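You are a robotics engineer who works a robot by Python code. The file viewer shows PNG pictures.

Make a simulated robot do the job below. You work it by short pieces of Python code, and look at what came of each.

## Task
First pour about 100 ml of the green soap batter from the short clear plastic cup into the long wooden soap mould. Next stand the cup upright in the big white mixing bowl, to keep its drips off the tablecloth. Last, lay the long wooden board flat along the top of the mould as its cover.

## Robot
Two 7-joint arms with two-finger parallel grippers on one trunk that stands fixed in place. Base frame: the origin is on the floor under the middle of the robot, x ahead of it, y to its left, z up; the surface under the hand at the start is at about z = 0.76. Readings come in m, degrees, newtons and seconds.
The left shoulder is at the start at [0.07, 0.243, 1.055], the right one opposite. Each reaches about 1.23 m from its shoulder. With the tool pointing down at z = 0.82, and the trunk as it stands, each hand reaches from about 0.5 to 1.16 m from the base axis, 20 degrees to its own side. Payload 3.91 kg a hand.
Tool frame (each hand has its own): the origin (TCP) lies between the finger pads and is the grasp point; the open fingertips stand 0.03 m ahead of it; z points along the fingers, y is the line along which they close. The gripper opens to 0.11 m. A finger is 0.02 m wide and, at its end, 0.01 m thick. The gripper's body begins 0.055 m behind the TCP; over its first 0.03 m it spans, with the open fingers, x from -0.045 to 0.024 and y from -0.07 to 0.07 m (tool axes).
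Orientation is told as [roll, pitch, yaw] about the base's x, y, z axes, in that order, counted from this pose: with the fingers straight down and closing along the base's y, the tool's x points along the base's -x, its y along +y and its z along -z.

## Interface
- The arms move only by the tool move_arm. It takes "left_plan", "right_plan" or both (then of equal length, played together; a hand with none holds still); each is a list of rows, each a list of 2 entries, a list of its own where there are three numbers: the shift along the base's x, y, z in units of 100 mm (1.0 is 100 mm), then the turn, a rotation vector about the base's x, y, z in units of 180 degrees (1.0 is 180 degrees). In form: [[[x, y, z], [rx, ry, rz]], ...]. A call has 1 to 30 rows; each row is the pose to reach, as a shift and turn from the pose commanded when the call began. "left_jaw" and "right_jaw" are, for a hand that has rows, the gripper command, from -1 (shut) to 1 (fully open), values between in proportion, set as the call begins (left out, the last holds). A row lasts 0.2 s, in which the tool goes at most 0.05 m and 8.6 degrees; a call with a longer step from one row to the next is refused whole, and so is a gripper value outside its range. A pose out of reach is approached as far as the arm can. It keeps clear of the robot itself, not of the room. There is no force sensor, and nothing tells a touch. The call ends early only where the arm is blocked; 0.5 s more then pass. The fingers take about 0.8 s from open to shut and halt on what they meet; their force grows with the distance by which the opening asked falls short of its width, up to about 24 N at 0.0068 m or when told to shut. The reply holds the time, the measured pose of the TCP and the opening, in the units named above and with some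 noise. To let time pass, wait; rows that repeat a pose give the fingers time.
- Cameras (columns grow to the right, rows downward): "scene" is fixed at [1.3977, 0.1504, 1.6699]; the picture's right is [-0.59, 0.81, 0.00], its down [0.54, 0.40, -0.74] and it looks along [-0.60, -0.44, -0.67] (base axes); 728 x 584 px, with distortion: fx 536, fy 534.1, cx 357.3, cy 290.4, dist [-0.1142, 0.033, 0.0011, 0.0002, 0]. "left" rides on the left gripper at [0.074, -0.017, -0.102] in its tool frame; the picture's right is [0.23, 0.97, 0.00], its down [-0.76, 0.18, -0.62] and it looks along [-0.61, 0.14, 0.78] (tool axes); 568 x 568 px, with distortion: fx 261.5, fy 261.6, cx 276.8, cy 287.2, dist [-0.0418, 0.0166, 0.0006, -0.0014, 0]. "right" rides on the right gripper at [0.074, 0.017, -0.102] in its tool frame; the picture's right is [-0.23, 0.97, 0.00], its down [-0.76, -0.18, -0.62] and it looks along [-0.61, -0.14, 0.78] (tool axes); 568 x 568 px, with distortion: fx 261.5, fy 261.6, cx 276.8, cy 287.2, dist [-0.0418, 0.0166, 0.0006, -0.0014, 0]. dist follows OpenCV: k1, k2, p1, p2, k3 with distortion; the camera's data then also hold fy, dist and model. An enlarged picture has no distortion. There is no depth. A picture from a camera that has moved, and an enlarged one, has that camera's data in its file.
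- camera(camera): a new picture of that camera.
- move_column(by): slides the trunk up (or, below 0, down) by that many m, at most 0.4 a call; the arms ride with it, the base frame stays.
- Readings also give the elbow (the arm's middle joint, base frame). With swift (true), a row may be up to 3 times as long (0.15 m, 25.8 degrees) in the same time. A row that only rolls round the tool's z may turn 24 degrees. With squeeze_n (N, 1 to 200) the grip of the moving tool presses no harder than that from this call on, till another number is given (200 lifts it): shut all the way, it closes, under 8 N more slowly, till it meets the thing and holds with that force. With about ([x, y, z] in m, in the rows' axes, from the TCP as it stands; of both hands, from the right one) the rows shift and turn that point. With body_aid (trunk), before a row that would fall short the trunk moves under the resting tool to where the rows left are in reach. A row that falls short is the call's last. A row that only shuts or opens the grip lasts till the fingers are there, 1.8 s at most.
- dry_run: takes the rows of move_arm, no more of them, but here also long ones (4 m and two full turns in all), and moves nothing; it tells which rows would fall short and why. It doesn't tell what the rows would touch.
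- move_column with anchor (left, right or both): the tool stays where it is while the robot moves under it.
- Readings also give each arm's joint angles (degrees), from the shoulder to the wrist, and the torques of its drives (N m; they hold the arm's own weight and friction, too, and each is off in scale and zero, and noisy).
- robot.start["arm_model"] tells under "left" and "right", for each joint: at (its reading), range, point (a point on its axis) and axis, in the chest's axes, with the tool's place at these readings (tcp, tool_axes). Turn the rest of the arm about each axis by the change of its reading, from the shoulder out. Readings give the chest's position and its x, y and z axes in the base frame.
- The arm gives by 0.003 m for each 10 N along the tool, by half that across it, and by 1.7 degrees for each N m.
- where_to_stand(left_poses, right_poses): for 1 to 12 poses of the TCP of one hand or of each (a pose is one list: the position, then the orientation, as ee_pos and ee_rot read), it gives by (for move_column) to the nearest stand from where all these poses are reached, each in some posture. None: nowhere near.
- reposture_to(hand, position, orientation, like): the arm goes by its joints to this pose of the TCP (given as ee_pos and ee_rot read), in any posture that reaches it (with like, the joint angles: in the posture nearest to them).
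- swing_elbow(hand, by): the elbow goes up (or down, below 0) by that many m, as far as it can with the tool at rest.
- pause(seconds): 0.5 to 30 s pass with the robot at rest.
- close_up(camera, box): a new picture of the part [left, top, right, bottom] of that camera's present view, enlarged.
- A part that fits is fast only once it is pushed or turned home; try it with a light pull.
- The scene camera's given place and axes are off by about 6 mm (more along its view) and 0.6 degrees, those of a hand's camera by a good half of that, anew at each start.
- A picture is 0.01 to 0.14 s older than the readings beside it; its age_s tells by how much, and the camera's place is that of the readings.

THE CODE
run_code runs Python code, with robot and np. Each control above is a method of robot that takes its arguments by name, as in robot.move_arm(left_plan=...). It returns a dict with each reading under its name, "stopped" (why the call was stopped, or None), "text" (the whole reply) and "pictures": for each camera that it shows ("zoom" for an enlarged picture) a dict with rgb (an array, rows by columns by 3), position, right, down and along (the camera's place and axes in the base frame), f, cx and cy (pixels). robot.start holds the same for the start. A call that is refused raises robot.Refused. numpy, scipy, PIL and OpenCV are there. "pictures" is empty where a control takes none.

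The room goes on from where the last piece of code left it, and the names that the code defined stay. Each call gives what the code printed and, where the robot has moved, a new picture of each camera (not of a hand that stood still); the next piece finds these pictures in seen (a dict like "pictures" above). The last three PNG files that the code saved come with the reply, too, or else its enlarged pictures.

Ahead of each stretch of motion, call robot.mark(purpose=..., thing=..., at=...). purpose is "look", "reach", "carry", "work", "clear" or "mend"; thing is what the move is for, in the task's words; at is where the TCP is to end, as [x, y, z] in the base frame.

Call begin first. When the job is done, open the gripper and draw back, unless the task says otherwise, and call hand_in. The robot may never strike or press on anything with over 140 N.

Request:
begin()

```text
The code runs in /workdir/runs/start0.
time_s: 0.0
left_ee_pos: [0.6989, -0.078, 1.1298]
left_ee_rot: [0.1, 0.1, 0.1]
left_width: 0.1097
left_joint angles: [96.5, 18.0, -68.3, 97.0, -80.6, 112.3, -98.0]
left_joint torques: [69.11, 1.38, 21.34, -1.9, -0.11, -0.02, 0.13]
left_elbow: [0.5904, 0.379, 1.1281]
right_ee_pos: [0.5083, -0.6041, 1.1726]
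right_ee_rot: [0.1, 0.1, 0.0]
right_width: 0.1101
right_joint angles: [20.6, 112.2, -0.2, 112.5, 117.7, -100.5, 21.1]
right_joint torques: [11.64, 35.78, 16.76, -6.91, -0.39, 0.02, -0.19]
right_elbow: [0.0339, -0.7431, 1.2597]
trunk travel left (down, up): [-0.5, 0.44]
chest position: [0.0078, -0.0046, 1.0533]
chest axes: [[1.0, 0.0, -0.0075], [0.0, 1.0, 0.0041], [0.0075, -0.0041, 1.0]]
at 0 s; pictures: scene, right, left
```

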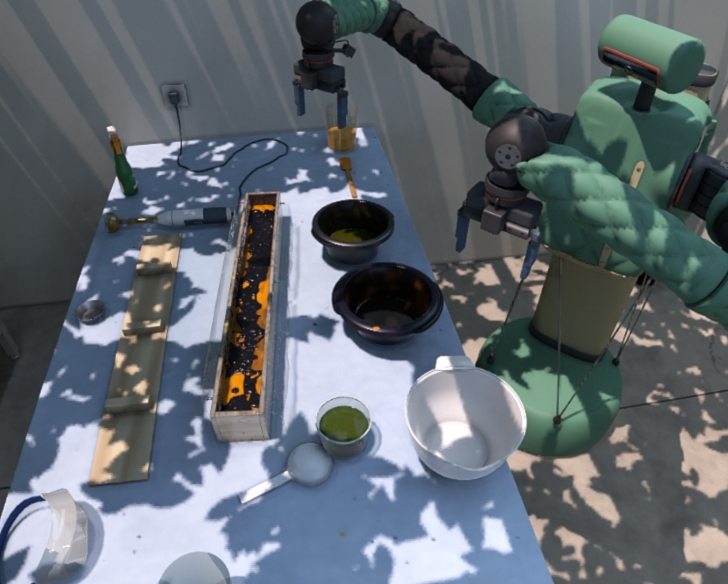

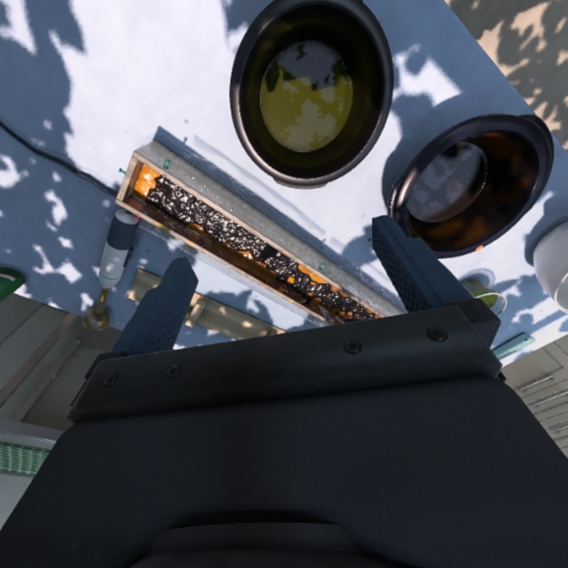

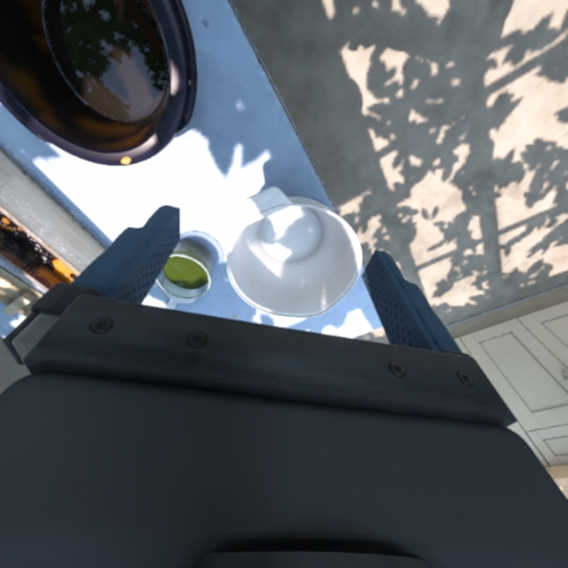

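```python
import json
print(robot.start.keys())
for k,v in robot.start['pictures'].items():
    print(k,{a:(b if a!='rgb' else b.shape) for a,b in v.items()})
print(robot.start['arm_model'])
z1=robot.close_up(camera='scene',box=[290,370,410,490])
z2=robot.close_up(camera='scene',box=[60,200,320,500])
z3=robot.close_up(camera='scene',box=[380,340,540,500])
print({a:(b if a!='rgb' else b.shape) for a,b in z1['pictures']['zoom'].items()})
```

```text
dict_keys(['stopped', 'text', 'time_s', 'left_ee_pos', 'left_ee_rot', 'left_width', 'left_joint angles', 'left_joint torques', 'left_elbow', 'right_ee_pos', 'right_ee_rot', 'right_width', 'right_joint angles', 'right_joint torques', 'right_elbow', 'trunk travel left (down, up)', 'chest position', 'chest axes', 'pictures', 'arm_model'])
scene {'position': array([1.3977, 0.1504, 1.6699]), 'right': array([-0.5892,  0.808 ,  0.    ]), 'down': array([ 0.5436,  0.3963, -0.7399]), 'along': array([-0.5978, -0.4359, -0.6727]), 'f': 536.0, 'cx': 357.3, 'cy': 290.4, 'fy': 534.1, 'dist': array([-0.1142,  0.033 ,  0.0011,  0.0002,  0.    ]), 'model': 'radial', 'age_s': 0.067, 'rgb': (584, 728, 3)}
right {'position': array([ 0.4354, -0.5876,  1.2753]), 'right': array([2.267e-01, 9.739e-01, 4.000e-04]), 'down': array([ 0.7627, -0.1778,  0.6218]), 'along': array([ 0.6057, -0.1407, -0.7831]), 'f': 261.5, 'cx': 276.8, 'cy': 287.2, 'fy': 261.6, 'dist': array([-0.0418,  0.0166,  0.0006, -0.0014,  0.    ]), 'model': 'radial', 'age_s': 0.091, 'rgb': (568, 568, 3)}
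left {'position': array([ 0.6252, -0.0942,  1.2309]), 'right': array([-2.266e-01,  9.740e-01, -5.000e-04]), 'down': array([0.7624, 0.1778, 0.6221]), 'along': array([ 0.606 ,  0.1407, -0.7829]), 'f': 261.5, 'cx': 276.8, 'cy': 287.2, 'fy': 261.6, 'dist': array([-0.0418,  0.0166,  0.0006, -0.0014,  0.    ]), 'model': 'radial', 'age_s': 0.091, 'rgb': (568, 568, 3)}
{'left': {'at': [96.54, 18.04, -68.35, 97.02, -80.64, 112.32, -97.99], 'range': [[-66.0, 170.0], [-23.0, 147.0], [-147.0, 147.0], [2.0, 144.0], [-164.0, 164.0], [-115.0, 115.0], [-172.0, 172.0]], 'point': [[0.0621, 0.1602, 0.0005], [0.0621, 0.2468, 0.0002], [0.2152, 0.2972, 0.0187], [0.5814, 0.3818, 0.0769], [0.6371, 0.2434, 0.1449], [0.6791, -0.0667, 0.2765], [0.6799, -0.0671, 0.2216]], 'axis': [[0.0, -1.0, 0.0041], [-0.1213, 0.0041, 0.9926], [-0.9438, -0.3102, -0.1141], [0.2262, -0.3546, -0.9073], [-0.1238, 0.9134, -0.3878], [0.9901, 0.1397, 0.013], [-0.0141, 0.0068, 0.9999]], 'slides': [False, False, False, False, False, False, False], 'tcp': [0.6818, -0.068, 0.0866], 'tool_axes': [[-0.9999, -0.0006, -0.0141], [-0.0005, 1.0, -0.0068], [0.0141, -0.0068, -0.9999]]}, 'right': {'at': [20.63, 112.2, -0.2, 112.54, 117.65, -100.5, 21.05], 'range': [[-66.0, 170.0], [-23.0, 147.0], [-147.0, 147.0], [2.0, 144.0], [-164.0, 164.0], [-115.0, 115.0], [-172.0, 172.0]], 'point': [[0.0621, -0.1515, 0.0018], [0.0621, -0.2382, 0.0022], [0.04, -0.3881, 0.06], [0.0233, -0.7381, 0.2081], [0.1781, -0.7132, 0.2562], [0.4887, -0.5928, 0.3215], [0.4895, -0.5932, 0.2665]], 'axis': [[0.0, -1.0, 0.0041], [-0.9332, -0.0014, -0.3594], [-0.1358, -0.9244, 0.3564], [-0.3295, 0.3813, 0.8637], [0.915, 0.3545, 0.1925], [0.3591, -0.9332, 0.0117], [0.014, -0.0071, -0.9999]], 'slides': [False, False, False, False, False, False, False], 'tcp': [0.4914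, -0.5942, 0.1316], 'tool_axes': [[-0.9999, 0.0, -0.014], [0.0001, 1.0, -0.0071], [0.014, -0.0071, -0.9999]]}}
{'position': array([1.3977, 0.1504, 1.6699]), 'right': array([-0.5892,  0.808 ,  0.    ]), 'down': array([ 0.5436,  0.3963, -0.7399]), 'along': array([-0.5978, -0.4359, -0.6727]), 'f': 2519.0, 'cx': 398.9, 'cy': -376.2, 'age_s': 0.067, 'rgb': (581, 728, 3)}
at 0 s; pictures: 002_zoom.png, 003_zoom.png, 004_zoom.png
```

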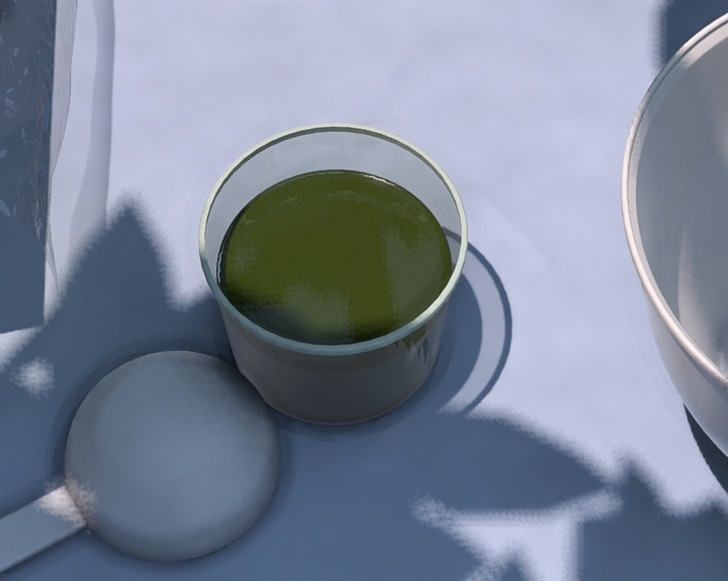

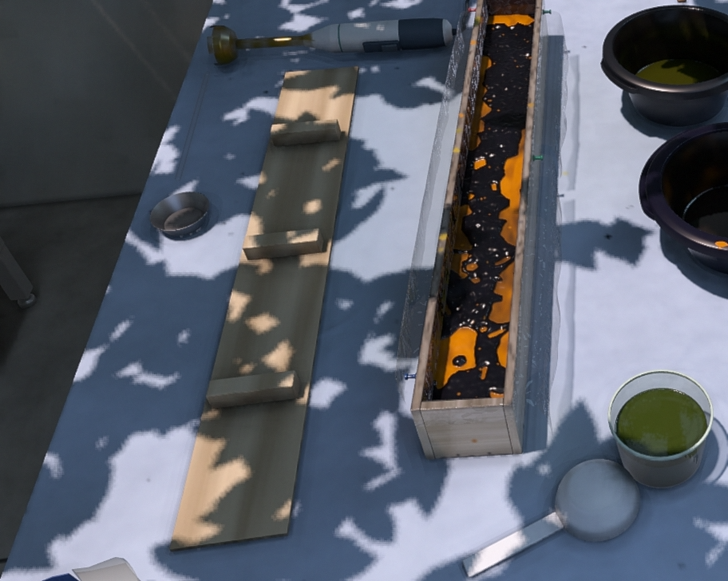

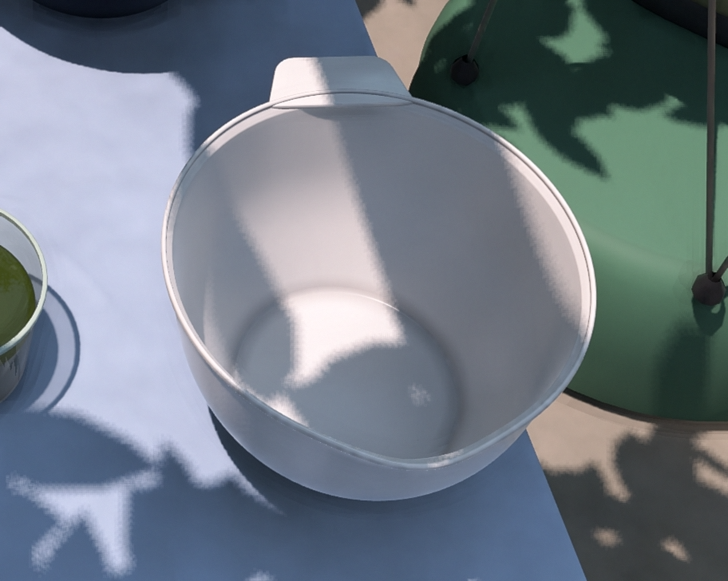

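```python
import cv2
from PIL import Image
def ray(p,u,v):
    f=p['f']; fy=p.get('fy',f)
    if 'dist' in p and p['dist'] is not None:
        K=np.array([[f,0,p['cx']],[0,fy,p['cy']],[0,0,1.]])
        x,y=cv2.undistortPoints(np.array([[[u,v]]],float),K,np.array(p['dist'],float))[0,0]
    else:
        x,y=(u-p['cx'])/f,(v-p['cy'])/fy
    d=x*np.array(p['right'])+y*np.array(p['down'])+np.array(p['along'])
    return np.array(p['position']),d/np.linalg.norm(d)
def onz(p,u,v,z):
    o,d=ray(p,u,v); return o+d*(z-o[2])/d[2]
def proj(p,P):
    P=np.atleast_2d(P)-np.array(p['position'])
    c=np.stack([P@p['right'],P@p['down'],P@p['along']],1)
    f=p['f']; fy=p.get('fy',f)
    K=np.array([[f,0,p['cx']],[0,fy,p['cy']],[0,0,1.]])
    dist=np.array(p['dist'],float) if 'dist' in p and p['dist'] is not None else np.zeros(5)
    return cv2.projectPoints(c.astype(float),np.zeros(3),np.zeros(3),K,dist)[0][:,0]
def tri(obs):
    A=np.zeros((3,3));b=np.zeros(3);R=[]
    for p,u,v in obs:
        o,d=ray(p,u,v);M=np.eye(3)-np.outer(d,d);A+=M;b+=M@o;R.append((o,M))
    X=np.linalg.solve(A,b)
    return X,[float(np.linalg.norm(M@(X-o))) for o,M in R]
def zoom(cam,box):
    return robot.close_up(camera=cam,box=box)['pictures']['zoom']
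np.set_printoptions(precision=4,suppress=True)
Zcup=z1['pictures']['zoom'];Zboard=z2['pictures']['zoom'];Zbowl=z3['pictures']['zoom']
S0=robot.start['pictures']
Lcup=zoom('left',[140,215,240,315])
Lbowl=zoom('left',[215,175,375,335])
Rm=zoom('right',[100,120,260,280])
```

```text
at 0 s; pictures: 005_zoom.png, 006_zoom.png, 007_zoom.png
```

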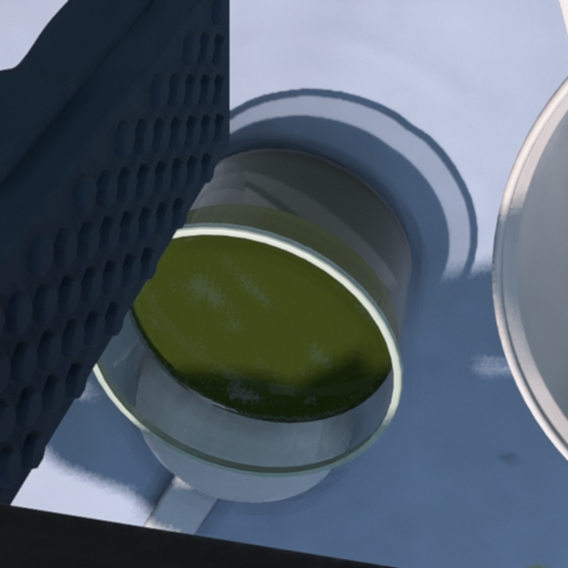

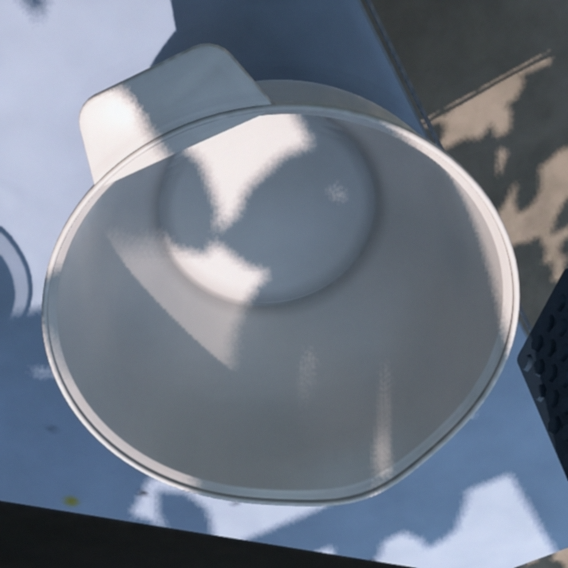

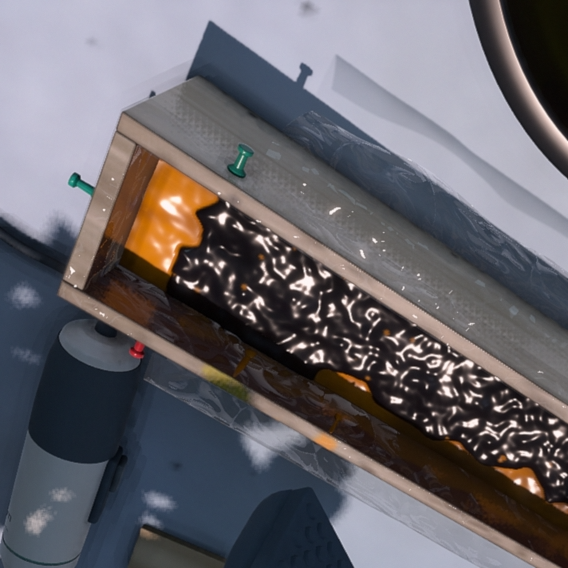

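```python
Zm1=zoom('scene',[195,370,295,450])
Zm2=zoom('scene',[220,175,320,255])
Zb2=zoom('scene',[100,290,200,370])
```

```text
at 0 s; pictures: 008_zoom.png, 009_zoom.png, 010_zoom.png
```

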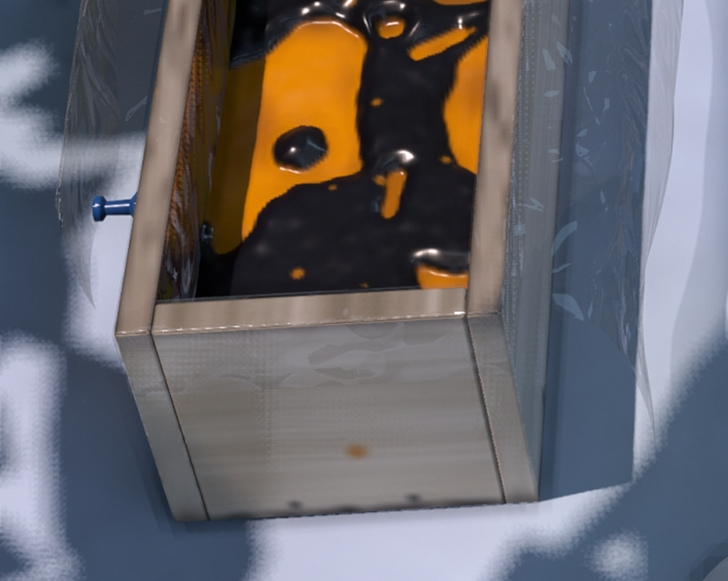

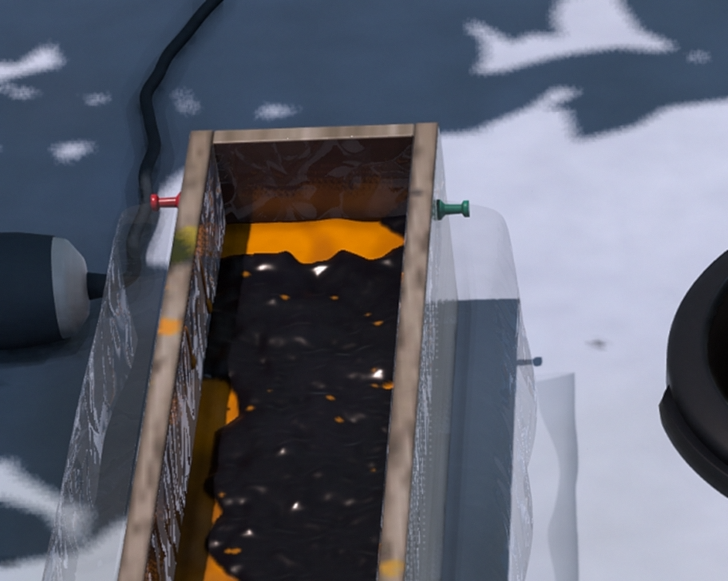

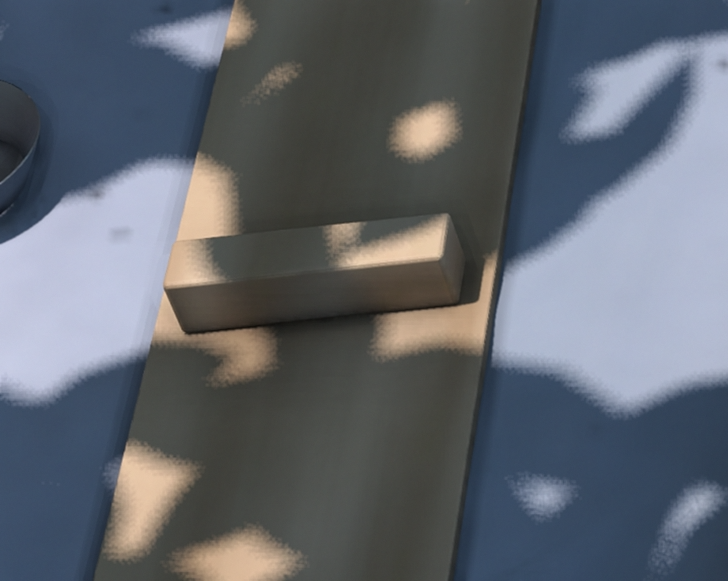

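```python
Zb1=zoom('scene',[70,385,195,490])
Zb3=zoom('scene',[110,220,210,300])
Rb=zoom('right',[110,240,300,360])
```

```text
at 0 s; pictures: 011_zoom.png, 012_zoom.png, 013_zoom.png
```

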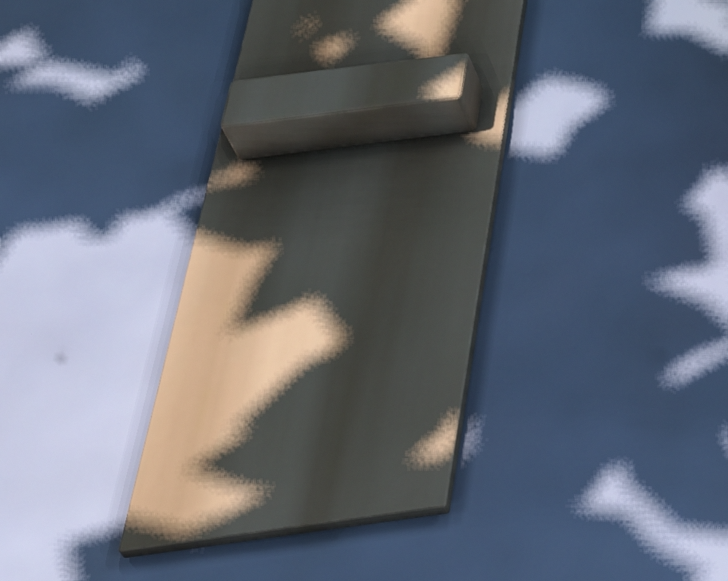

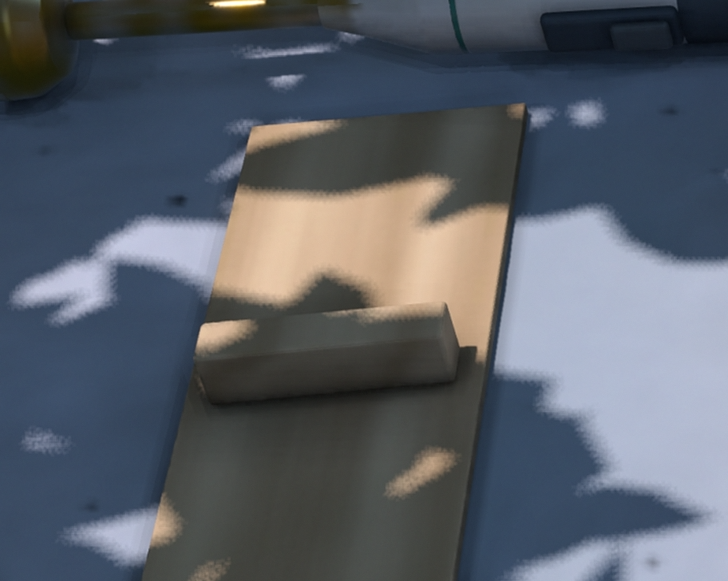

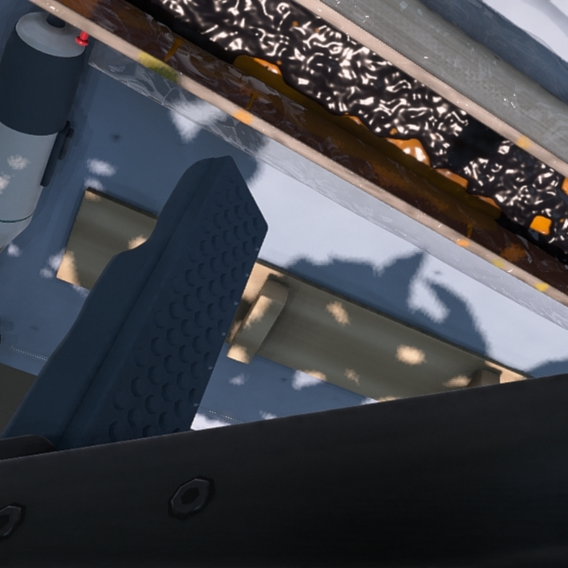

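```python
print('mould far, robot side',tri([(Zm2,437,123),(Rm,122,112)]))
print('mould far, out side',tri([(Zm2,191,131),(Rm,58,293)]))
print('green pin',tri([(Zm2,466,208),(Rm,245,148)]))
print('red pin',tri([(Zm2,153,201),(Rm,136,353)]))
print('orange spot',tri([(Zm2,168,326),(Rm,325,441)]))
print('board far out',tri([(Zb3,252,126),(Rb,57,277)]))
print('board far in',tri([(Zb3,526,103),(Rb,87,188)]))
print('spot',tri([(Zm2,597,343),(Rm,308,8)]))
print('yellow spot',tri([(S0['scene'],342.5,534),(Lbowl,72,501)]))
for z in (0.83,0.84,0.85):
    print(z,[onz(Zm1,*q,z) for q in [(116,334),(500,313)]],[onz(Zm2,*q,z) for q in [(191,131),(437,123)]])
for z in (0.75,0.76):
    print(z,[onz(Zm1,*q,z) for q in [(175,521),(538,500)]])
```

```text
mould far, robot side (array([ 0.4628, -0.8075,  0.8557]), [0.0015925522813237966, 0.001592552281323831])
mould far, out side (array([ 0.5249, -0.8813,  0.8554]), [0.00012597948427643985, 0.00012597948427649713])
green pin (array([ 0.4886, -0.77  ,  0.8433]), [0.0012785340325892488, 0.0012785340325892523])
red pin (array([ 0.562 , -0.867 ,  0.8476]), [0.0003864036114134048, 0.0003864036114133762])
orange spot (array([ 0.626 , -0.7931,  0.8543]), [0.0004998036716554586, 0.0004998036716554307])
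board far out (array([ 0.7735, -1.0588,  0.7715]), [0.0018121997113676202, 0.0018121997113672817])
board far in (array([ 0.6964, -0.983 ,  0.7706]), [0.001483962449305541, 0.0014839624493057431])
spot (array([ 0.4489, -0.7437,  0.7672]), [0.001704873708091056, 0.001704873708091074])
yellow spot (array([ 1.1047, -0.0925,  0.7608]), [0.0017959913983547782, 0.001795991398354732])
0.83 [array([ 1.0975, -0.41  ,  0.83  ]), array([ 1.033 , -0.3326,  0.83  ])] [array([ 0.4977, -0.9133,  0.83  ]), array([ 0.4334, -0.8356,  0.83  ])]
0.84 [array([ 1.101 , -0.4033,  0.84  ]), array([ 1.0373, -0.3269,  0.84  ])] [array([ 0.5084, -0.9007,  0.84  ]), array([ 0.4449, -0.8239,  0.84  ])]
0.85 [array([ 1.1046, -0.3966,  0.85  ]), array([ 1.0416, -0.3211,  0.85  ])] [array([ 0.5191, -0.888 ,  0.85  ]), array([ 0.4564, -0.8121,  0.85  ])]
0.75 [array([ 1.1011, -0.404 ,  0.75  ]), array([ 1.037 , -0.3273,  0.75  ])]
0.76 [array([ 1.1043, -0.398 ,  0.76  ]), array([ 1.0409, -0.3222,  0.76  ])]
at 0 s; pictures: none, as the robot has not moved
```

```python
from scipy.optimize import least_squares
def circ(c,r,n=200):
    t=np.linspace(0,2*np.pi,n); return np.stack([c[0]+r*np.cos(t),c[1]+r*np.sin(t),np.full(n,c[2])],1)
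def fitcirc(obs,x0,fixz=None):
    def res(x):
        z=x[2] if fixz is None else fixz
        out=[]
        for p,pts in obs:
            for u,v in pts:
                P=onz(p,u,v,z); out.append(np.hypot(*(P[:2]-x[:2]))-x[3])
        if fixz is not None: out.append(x[2]-fixz)
        return out
    s=least_squares(res,x0); return s.x,np.std(s.fun)
def overlay(p,curves,name,scale=1):
    im=p['rgb'].copy()
    if scale!=1: im=cv2.resize(im,None,fx=scale,fy=scale,interpolation=cv2.INTER_CUBIC)
    for C in curves:
        q=(proj(p,C)+0.5)*scale-0.5
        cv2.polylines(im,[np.round(q*16).astype(np.int32)],False,(255,0,0),1,cv2.LINE_AA,4)
    Image.fromarray(im).save(name)
rimS=[(199,245),(335,124),(467,238),(335,354),(232,167),(430,160),(436,311),(233,317),(280,134),(390,135)]
rimL=[(175,230),(230,224),(290,240),(350,281),(390,335),(402,380),(390,425),(340,462),(270,475),(200,462),(140,428),(95,370)]
rim,e=fitcirc([(Zcup,rimS),(Lcup,rimL)],[0.95,-0.2,0.85,0.045]);print(rim,e)
liqS=[(218,268),(335,171),(452,268),(250,202),(420,200),(290,177),(380,177)]
liqL=[(135,315),(170,372),(230,410),(290,421),(350,410),(391,372)]
liq,e=fitcirc([(Zcup,liqS),(Lcup,liqL)],[0.95,-0.2,0.83,0.045]);print(liq,e)
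botS=[(275,410),(335,424),(390,411),(425,382),(438,355)]
botL=[(230,156),(280,148),(330,160),(380,197),(410,255)]
bot,e=fitcirc([(Zcup,botS),(Lcup,botL)],[0.95,-0.2,0.76,0.04]);print(bot,e)
bS=[(163,245),(180,175),(230,122),(470,118),(550,180),(596,290),(575,370),(185,330),(240,400),(300,436)]
bL=[(42,320),(60,240),(95,183),(300,106),(400,125),(480,190),(520,290),(500,375),(70,410),(130,470)]
bw,e=fitcirc([(Zbowl,bS),(Lbowl,bL)],[0.9,0,0.9,0.1]);print(bw,e)
overlay(Zcup,[circ(rim,rim[3]),circ(liq,liq[3]),circ(bot,bot[3])],'a.png',2)
overlay(Lcup,[circ(rim,rim[3]),circ(liq,liq[3]),circ(bot,bot[3])],'b.png',2)
overlay(Zbowl,[circ(bw,bw[3])],'c.png')
```

```text
[ 0.9539 -0.2037  0.8308  0.0527] 0.0009478612723827141
[ 0.9534 -0.2034  0.8067  0.0472] 0.0013692474687024255
[ 0.9533 -0.2038  0.7619  0.0422] 0.0007844349521708275
[ 0.8496 -0.0153  0.889   0.1069] 0.0013121429315260408
at 0 s; pictures: a.png, b.png, c.png
```

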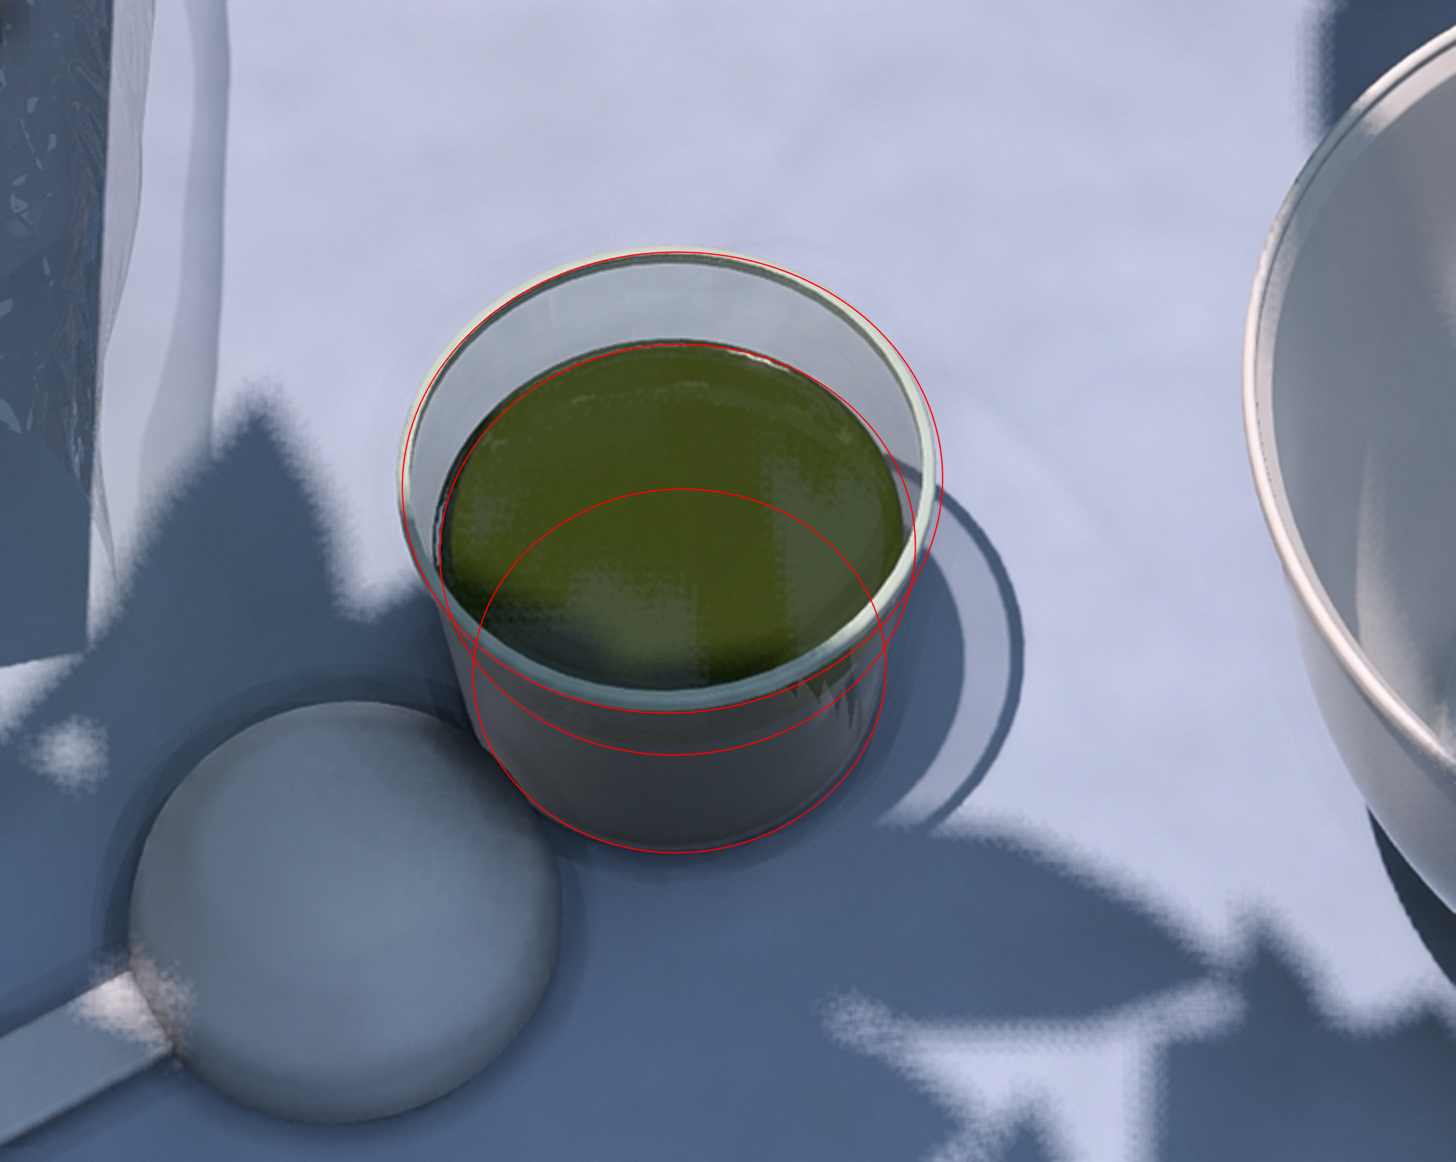

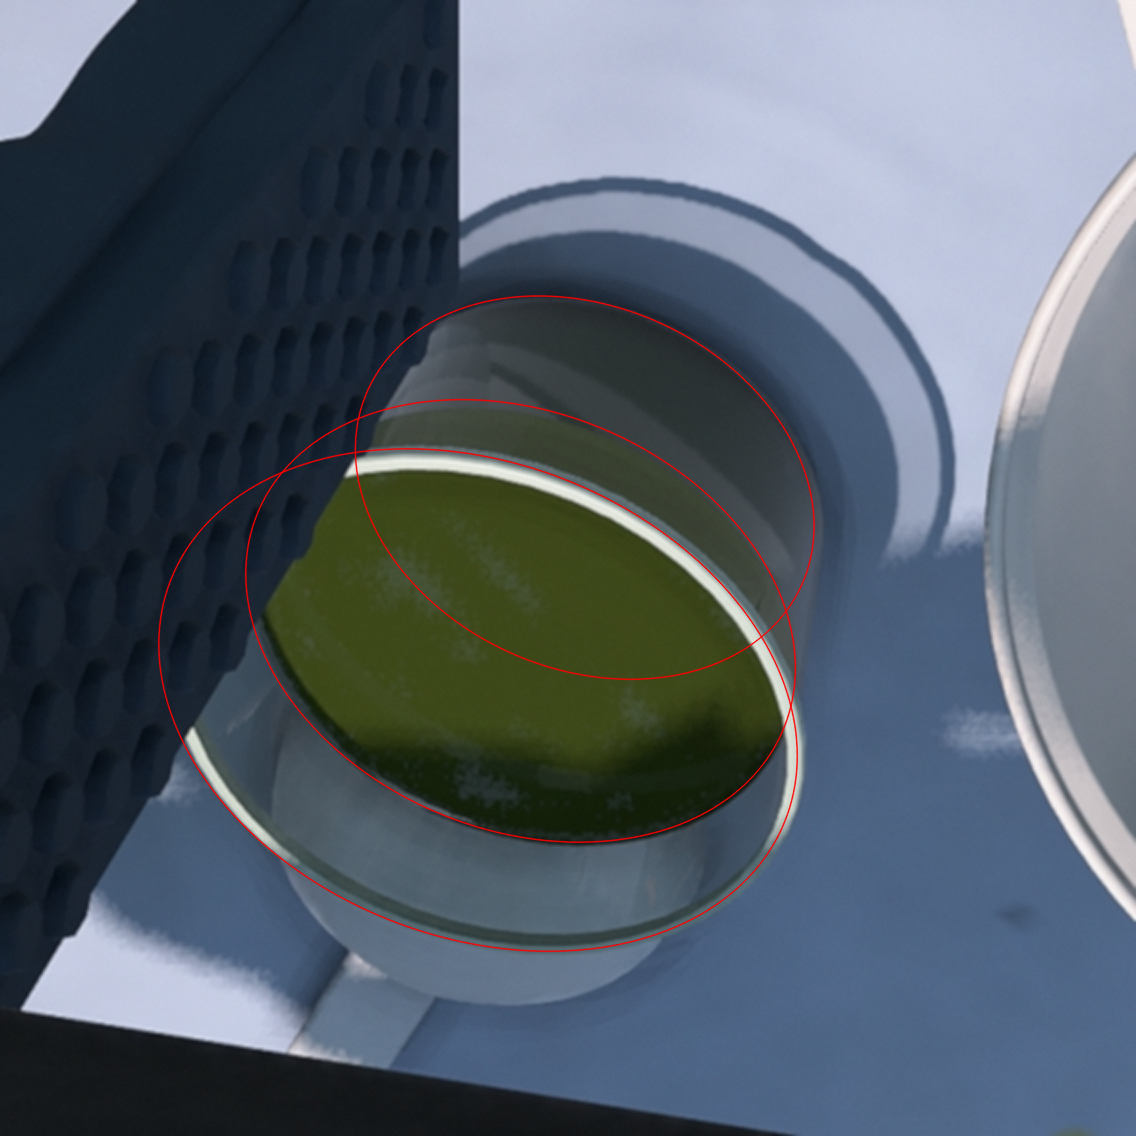

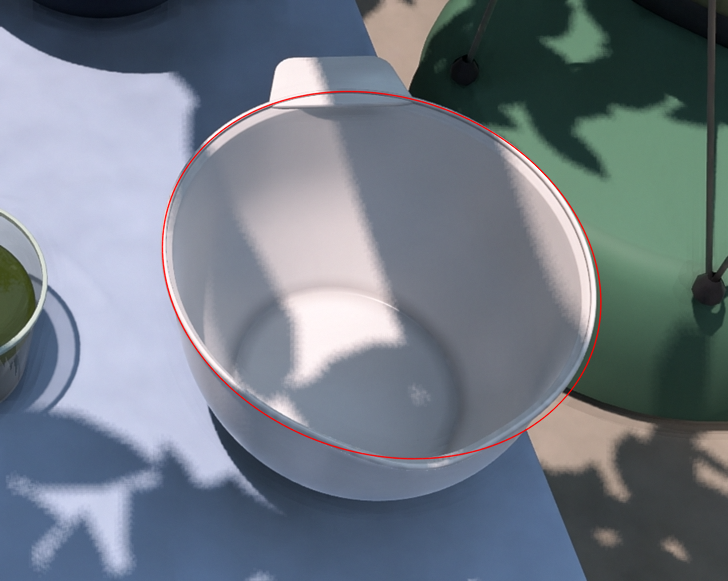

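```python
G1=zoom('scene',[435,105,575,290])
G2=zoom('scene',[270,0,380,135])
fS=[(233,370),(250,320),(290,293),(340,287),(400,305),(445,350),(465,410)]
fL=[(156,200),(170,255),(215,293),(270,303),(330,280),(370,235),(380,185),(360,140)]
bf,e=fitcirc([(Zbowl,fS),(Lbowl,fL)],[0.85,0,0.77,0.06]);print('bowl floor',bf,e)
zt=0.767
print('board near',onz(Zb1,121,550,zt),onz(Zb1,448,507,zt))
print('board far',onz(Zb3,252,126,zt),onz(Zb3,526,103,zt))
print('cleat mid base',onz(Zb2,186,333,zt),onz(Zb2,460,302,zt))
for z in (0.785,0.79,0.795):
    print(z,[onz(Zb2,*q,z) for q in [(165,288),(442,258),(449,213),(177,240)]])
print('cleat1 base',onz(Zb1,240,159,zt),onz(Zb1,477,129,zt))
print('cleat3 base',onz(Zb3,211,404,zt),onz(Zb3,455,380,zt))
print('ladle',onz(Zcup,172,455,0.78))
overlay(Lbowl,[circ(bw,bw[3]),circ(bf,bf[3])],'c.png')
```

```text
bowl floor [ 0.8462 -0.0165  0.7669  0.0621] 0.000996602100490666
board near [ 1.3188 -0.5198  0.767 ] [ 1.2424 -0.4418  0.767 ]
board far [ 0.7698 -1.0679  0.767 ] [ 0.6932 -0.9899  0.767 ]
cleat mid base [ 1.044  -0.7795  0.767 ] [ 0.9813 -0.7173  0.767 ]
0.785 [array([ 1.0428, -0.7837,  0.785 ]), array([ 0.9802, -0.7211,  0.785 ]), array([ 0.9652, -0.7362,  0.785 ]), array([ 1.027 , -0.7994,  0.785 ])]
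0.79 [array([ 1.0448, -0.7784,  0.79  ]), array([ 0.9825, -0.7161,  0.79  ]), array([ 0.9677, -0.7312,  0.79  ]), array([ 1.029, -0.794,  0.79 ])]
0.795 [array([ 1.0468, -0.7732,  0.795 ]), array([ 0.9849, -0.7112,  0.795 ]), array([ 0.9701, -0.7262,  0.795 ]), array([ 1.0311, -0.7886,  0.795 ])]
cleat1 base [ 1.1995 -0.6258  0.767 ] [ 1.1365 -0.563   0.767 ]
cleat3 base [ 0.8888 -0.9353  0.767 ] [ 0.826  -0.8726  0.767 ]
ladle [ 1.0431 -0.2164  0.78  ]
at 0 s; pictures: c.png
```

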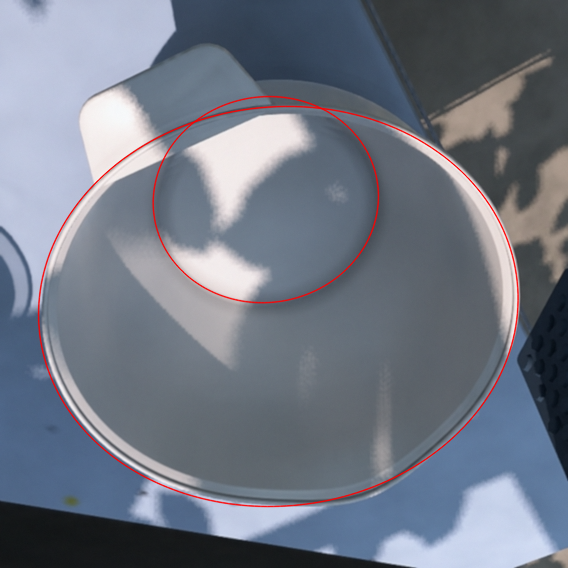

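```python
Image.fromarray(G1['rgb']).save('a.png');Image.fromarray(G2['rgb']).save('b.png')
Rf=zoom('right',[330,190,510,370]);Image.fromarray(Rf['rgb']).save('c.png')
```

```text
at 0 s; pictures: a.png, b.png, c.png
```

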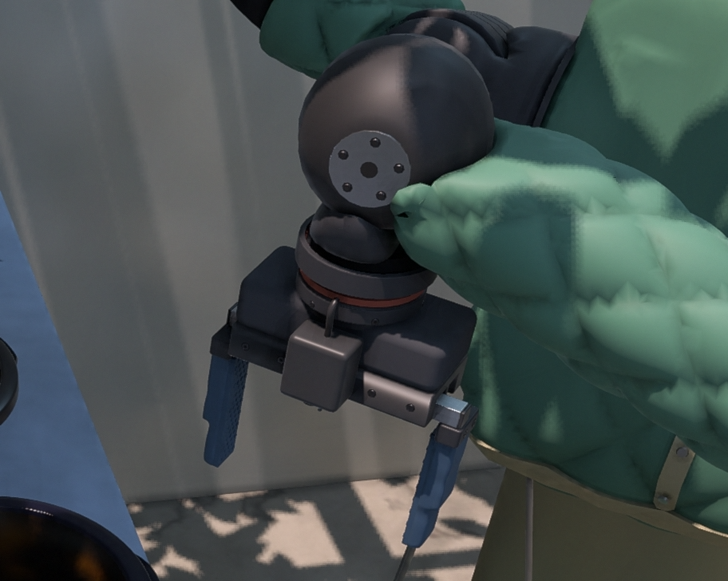

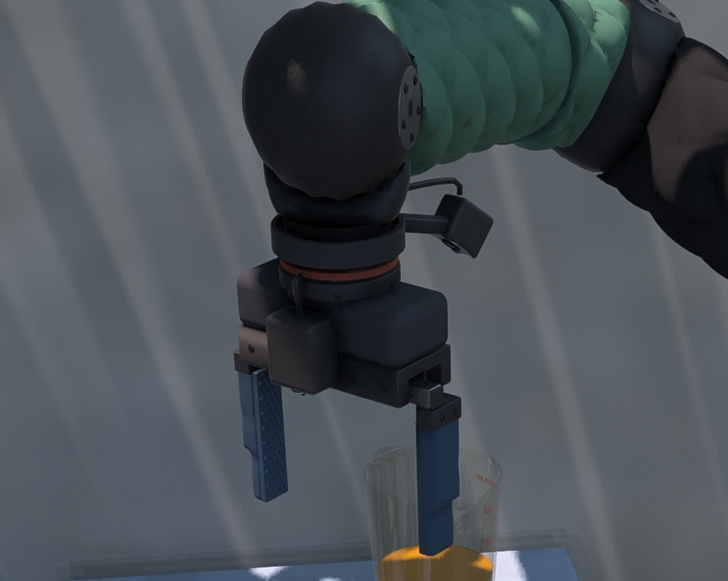

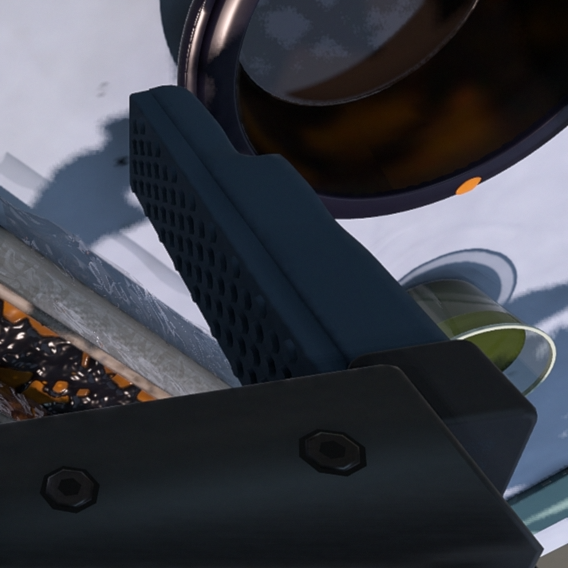

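```python
from scipy.spatial.transform import Rotation as Rot, Slerp
R0=np.diag([-1.,1,-1])
def Rrpy(r): return Rot.from_euler('xyz',r,degrees=True).as_matrix()@R0
def rpy(R): return Rot.from_matrix(R@R0.T).as_euler('xyz',degrees=True)
def Raxis(a,deg): a=np.array(a,float);return Rot.from_rotvec(a/np.linalg.norm(a)*np.radians(deg)).as_matrix()
cmd={h:[np.array(robot.start[h+'_ee_pos']),Rrpy([0,0,0])] for h in('left','right')}
def rows(h,poses):
    p0,Rc=cmd[h]
    return [[list(map(float,(p-p0)*10)),list(map(float,Rot.from_matrix(R@Rc.T).as_rotvec()/np.pi))] for p,R in poses]
def dirv(deg): return np.array([np.cos(np.radians(deg)),np.sin(np.radians(deg)),0])
Rg=Rrpy([0,0,40]); ya=dirv(130)
Rt=Raxis(ya,-42)@Rg
print('tilted cup axis',Raxis(ya,-42)@np.array([0,0,1]))
Rb_=Raxis(dirv(45),25)@Rrpy([0,0,-45]); print('board tool z',Rb_[:,2],'x',Rb_[:,0])
Rb2=Raxis(dirv(40),10)@Rrpy([0,0,-50])
poses=[(np.array([0.90,-0.25,0.93]),Rg),(np.array([0.954,-0.204,0.826]),Rg),(np.array([0.954,-0.204,0.95]),Rg),(np.array([0.98,-0.44,0.94]),Rg),(np.array([0.97,-0.445,0.945]),Rt),(np.array([0.98,-0.44,0.96]),Rg),(np.array([0.848,-0.016,0.99]),Rg),(np.array([0.848,-0.016,0.83]),Rg),(np.array([0.848,-0.016,0.97]),Rg),(np.array([0.97,-0.72,0.92]),Rb_),(np.array([0.995,-0.748,0.80]),Rb_),(np.array([0.995,-0.748,0.91]),Rb_),(np.array([0.775,-0.595,0.89]),Rb_)]
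print(robot.dry_run(right_plan=rows('right',poses))['text'])
print(robot.dry_run(left_plan=rows('left',[(np.array([0.64,0.24,1.13]),Rrpy([0,0,0]))]))['text'])
```

```text
tilted cup axis [-0.5126 -0.4301  0.7431]
board tool z [-0.2988  0.2988 -0.9063] x [-0.6409  0.6409  0.4226]
right hand would fall short: row 2, 3, 4, 7, 8, 9, 10, 11, 12, 13 (row 2: joint 1, 2 at its end (1 is at the shoulder); short by 0.102 m and 0.0 degrees; another posture of the arm reaches the last pose; with body_aid the robot looks for a place from which the rows are in reach)
every row is in reach
at 0 s; pictures: scene
```

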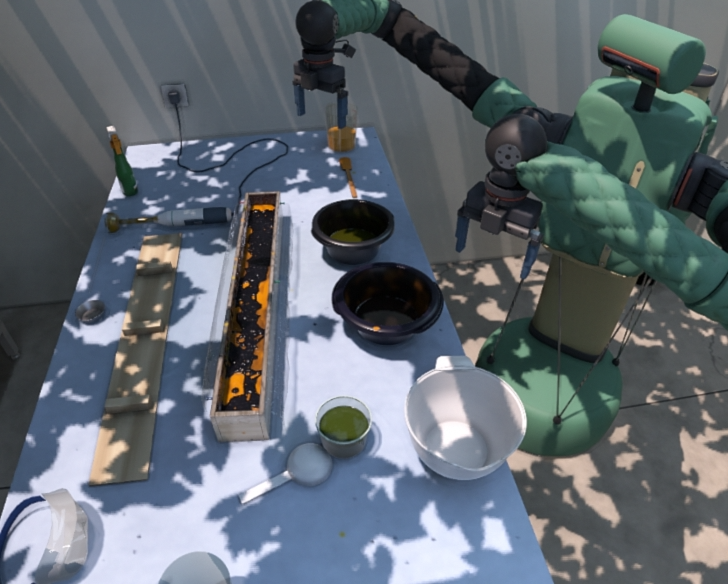

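```python
AM=robot.start['arm_model']
chest_p=np.array(robot.start['chest position']);chest_A=np.array(robot.start['chest axes']).T
def fk(h,q,cp=None,full=False):
    m=AM[h];R=np.eye(3);t=np.zeros(3);pts=[]
    for i in range(7):
        a=np.array(m['axis'][i]);p=np.array(m['point'][i])
        pts.append(R@p+t)
        Ri=Raxis(a,q[i]-m['at'][i]); ti=p-Ri@p
        t=R@ti+t;R=R@Ri
    P=R@np.array(m['tcp'])+t;RR=R@np.array(m['tool_axes']).T
    cp=chest_p if cp is None else cp
    P=chest_A@P+cp;RR=chest_A@RR
    if full: return P,RR,[chest_A@x+cp for x in pts]
    return P,RR
for h in('left','right'):
    P,RR,pts=fk(h,AM[h]['at'],full=True);print(P,rpy(RR),np.array(pts))
def ik(h,P,R,q0,w=0.00002,elbz=None,cp=None):
    lo,hi=np.array(AM[h]['range']).T
    def res(q):
        p,r,pts=fk(h,q,cp,True)
        e=[*(p-P),*(0.2*Rot.from_matrix(r@R.T).as_rotvec()),*(w*(q-q0))]
        if elbz is not None: e.append(0.1*(pts[3][2]-elbz))
        return e
    s=least_squares(res,np.clip(q0,lo+1,hi-1),bounds=(lo,hi))
    p,r,pts=fk(h,s.x,cp,True)
    return s.x,np.linalg.norm(p-P),pts[3]
rng=np.random.default_rng(0)
lo,hi=np.array(AM['right']['range']).T
for k in range(24):
    q,e,el=ik('right',np.array([0.90,-0.25,0.93]),Rg,rng.uniform(lo,hi))
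    if e<0.003: print(np.round(q),el)
```

```text
[ 0.6902 -0.073   1.1345] [-0.1547 -0.3782  0.0318] [[ 0.0699  0.1556  1.054 ]
 [ 0.0699  0.2422  1.054 ]
 [ 0.2231  0.2925  1.0716]
 [ 0.5898  0.3769  1.1274]
 [ 0.646   0.2382  1.1944]
 [ 0.689  -0.0724  1.3244]
 [ 0.6894 -0.0726  1.2695]]
[ 0.5002 -0.5993  1.1788] [-0.1719 -0.3725 -0.0024] [[ 0.0699 -0.1561  1.054 ]
 [ 0.0699 -0.2428  1.0541]
 [ 0.0483 -0.3929  1.1114]
 [ 0.0327 -0.7436  1.2582]
 [ 0.1878 -0.7189  1.3052]
 [ 0.4989 -0.5987  1.3687]
 [ 0.4993 -0.5989  1.3137]]
[ 127.   25. -147.   82.  -47.   63.  169.] [ 0.4902 -0.4492  1.3271]
[ 126.  -23.  147.   82. -134.  -63.  -70.] [ 0.4953 -0.0502  1.3292]
[ 126.  -23.  147.   82. -134.  -63.  -70.] [ 0.4953 -0.0502  1.3292]
[  71.   33.  -50.   82.   68. -115.   -1.] [ 0.5218 -0.5112  0.9215]
[  71.   33.  -50.   82.   68. -115.   -1.] [ 0.5218 -0.5112  0.9215]
[  75.   35.  -59.   82.   74. -110.    1.] [ 0.5189 -0.5301  0.9558]
[126. -23. 147.  82.  46.  63. 110.] [ 0.4953 -0.0502  1.3292]
[  71.   33.  -50.   82.   68. -115.   -1.] [ 0.5218 -0.5112  0.9215]
[  71.   33.  -50.   82.   68. -115.   -1.] [ 0.5218 -0.5112  0.9214]
[ 127.   25. -147.   82.  -47.   63.  169.] [ 0.4902 -0.4493  1.3271]
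[-66. 145.  58.  82. 112. -76.  -1.] [ 0.4977 -0.5294  1.2234]
at 0 s; pictures: none, as the robot has not moved
```

```python
q=np.array([100,40,-105,82,105,-85,0.])
for P,R in poses:
    q,e,el=ik('right',P,R,q,elbz=1.13)
    print(P,np.round(q),round(e,4),el)
qa=np.array(AM['right']['at'])
for ez in (1.05,1.12,1.2):
    qb,e,el=ik('right',np.array([0.90,-0.25,0.93]),Rg,np.array([100,40,-105,82,105,-85,0.]),elbz=ez)
    print('elbow z',ez,np.round(qb))
    for s in np.linspace(0,1,9):
        P,R,pts=fk('right',qa+(qb-qa)*s,full=True);print('  ',P,np.round(rpy(R)),pts[3])
```

```text
[ 0.9  -0.25  0.93] [ 101.   39. -100.   82.   99.  -88.    2.] 0.0 [ 0.5048 -0.5572  1.1301]
[ 0.954 -0.204  0.826] [ 101.   29. -114.   72.  105.  -76.   -1.] 0.0 [ 0.5517 -0.4793  1.1297]
[ 0.954 -0.204  0.95 ] [100.  31. -97.  71.  99. -90.  -1.] 0.0 [ 0.5449 -0.4924  1.1303]
[ 0.98 -0.44  0.94] [ 101.   41. -103.   61.  100.  -89.  -21.] 0.0 [ 0.4962 -0.5688  1.1299]
[ 0.97  -0.445  0.945] [ 105.   56. -110.   79.  118.  -45.  -27.] 0.0 [ 0.3949 -0.67    1.1295]
[ 0.98 -0.44  0.96] [ 101.   41. -100.   60.   99.  -92.  -21.] 0.0 [ 0.4965 -0.5683  1.1306]
[ 0.848 -0.016  0.99 ] [ 99.  24. -89.  84.  97. -95.  21.] 0.0 [ 0.5725 -0.431   1.1302]
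[ 0.848 -0.016  0.83 ] [ 100.   23. -108.   86.  100.  -77.   20.] 0.0 [ 0.576  -0.4216  1.1297]
[ 0.848 -0.016  0.97 ] [ 99.  24. -91.  85.  98. -93.  21.] 0.0 [ 0.5719 -0.4325  1.1302]
[ 0.97 -0.72  0.92] [  93.   33.  -97.    8.  104. -108.   22.] 0.03 [ 0.5423 -0.5076  1.0779]
[ 0.995 -0.748  0.8  ] [  87.   34. -106.    9.  115.  -95.   20.] 0.049 [ 0.5383 -0.5135  1.0207]
[ 0.995 -0.748  0.91 ] [  94.   34. -103.    8.  109. -102.   21.] 0.0487 [ 0.5393 -0.5131  1.0746]
[ 0.775 -0.595  0.89 ] [ 109.   62. -119.   76.  122.  -96.   55.] 0.0 [ 0.3389 -0.7073  1.1297]
elbow z 1.05 [ 89.  39. -81.  82.  88. -98.   3.]
   [ 0.5002 -0.5993  1.1788] [-0. -0. -0.] [ 0.0327 -0.7436  1.2582]
   [ 0.5233 -0.645   1.1187] [ 7. -2. -1.] [ 0.0452 -0.771   1.1732]
   [ 0.5638 -0.6587  1.0517] [13. -3.  0.] [ 0.0823 -0.7832  1.0949]
   [ 0.6195 -0.6395  0.9891] [18. -3.  4.] [ 0.1403 -0.7798  1.0307]
   [ 0.6843 -0.5904  0.9401] [20. -3.  9.] [ 0.2136 -0.7611  0.9868]
   [ 0.7504 -0.5179  0.9099] [19. -3. 16.] [ 0.2951 -0.7281  0.9667]
   [ 0.8108 -0.4309  0.8994] [15. -3. 24.] [ 0.3768 -0.682   0.9718]
   [ 0.8609 -0.3387  0.907 ] [ 9. -2. 32.] [ 0.4511 -0.6245  1.0009]
   [ 0.9  -0.25  0.93] [ 0. -0. 40.] [ 0.5112 -0.5576  1.0505]
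elbow z 1.12 [ 99.  39. -97.  82.  97. -89.   2.]
   [ 0.5002 -0.5993  1.1788] [-0. -0. -0.] [ 0.0327 -0.7436  1.2582]
   [ 0.5235 -0.6438  1.1123] [ 9. -2. -1.] [ 0.0429 -0.7713  1.1714]
   [ 0.5665 -0.6517  1.04  ] [16. -3. -0.] [ 0.081  -0.7833  1.093 ]
   [ 0.6255 -0.6233  0.9752] [21. -3.  4.] [ 0.1425 -0.7795  1.032 ]
   [ 0.6923 -0.5645  0.9272] [24. -3. 10.] [ 0.22   -0.7603  0.9953]
   [ 0.7575 -0.4854  0.9   ] [23. -4. 17.] [ 0.3043 -0.7269  0.9868]
   [ 0.8144 -0.3986  0.8928] [18. -4. 25.] [ 0.3858 -0.6808  1.0069]
   [ 0.8612 -0.3167  0.9031] [11. -3. 33.] [ 0.4554 -0.6239  1.0532]
   [ 0.9  -0.25  0.93] [ 0. -0. 40.] [ 0.5056 -0.5584  1.1201]
elbow z 1.2 [ 111.   37. -116.   82.  109.  -79.   -0.]
   [ 0.5002 -0.5993  1.1788] [-0. -0. -0.] [ 0.0327 -0.7436  1.2582]
   [ 0.5249 -0.6409  1.1026] [11. -2. -1.] [ 0.0421 -0.7723  1.1666]
   [ 0.5726 -0.6387  1.0229] [20. -3.  1.] [ 0.0844 -0.7837  1.0858]
   [ 0.6365 -0.5954  0.9554] [27. -3.  5.] [ 0.153  -0.7778  1.0275]
   [ 0.7049 -0.5214  0.9091] [29. -4. 11.] [ 0.2377 -0.7553  0.9997]
   [ 0.767  -0.4329  0.8854] [28. -4. 19.] [ 0.3261 -0.718   1.0061]
   [ 0.818  -0.3481  0.8811] [22. -4. 27.] [ 0.406  -0.668   1.0456]
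   [ 0.8604 -0.2835  0.8944] [13. -3. 35.] [ 0.4664 -0.6077  1.113 ]
   [ 0.9  -0.25  0.93] [-0.  0. 40.] [ 0.4995 -0.5395  1.1998]
at 0 s; pictures: none, as the robot has not moved
```

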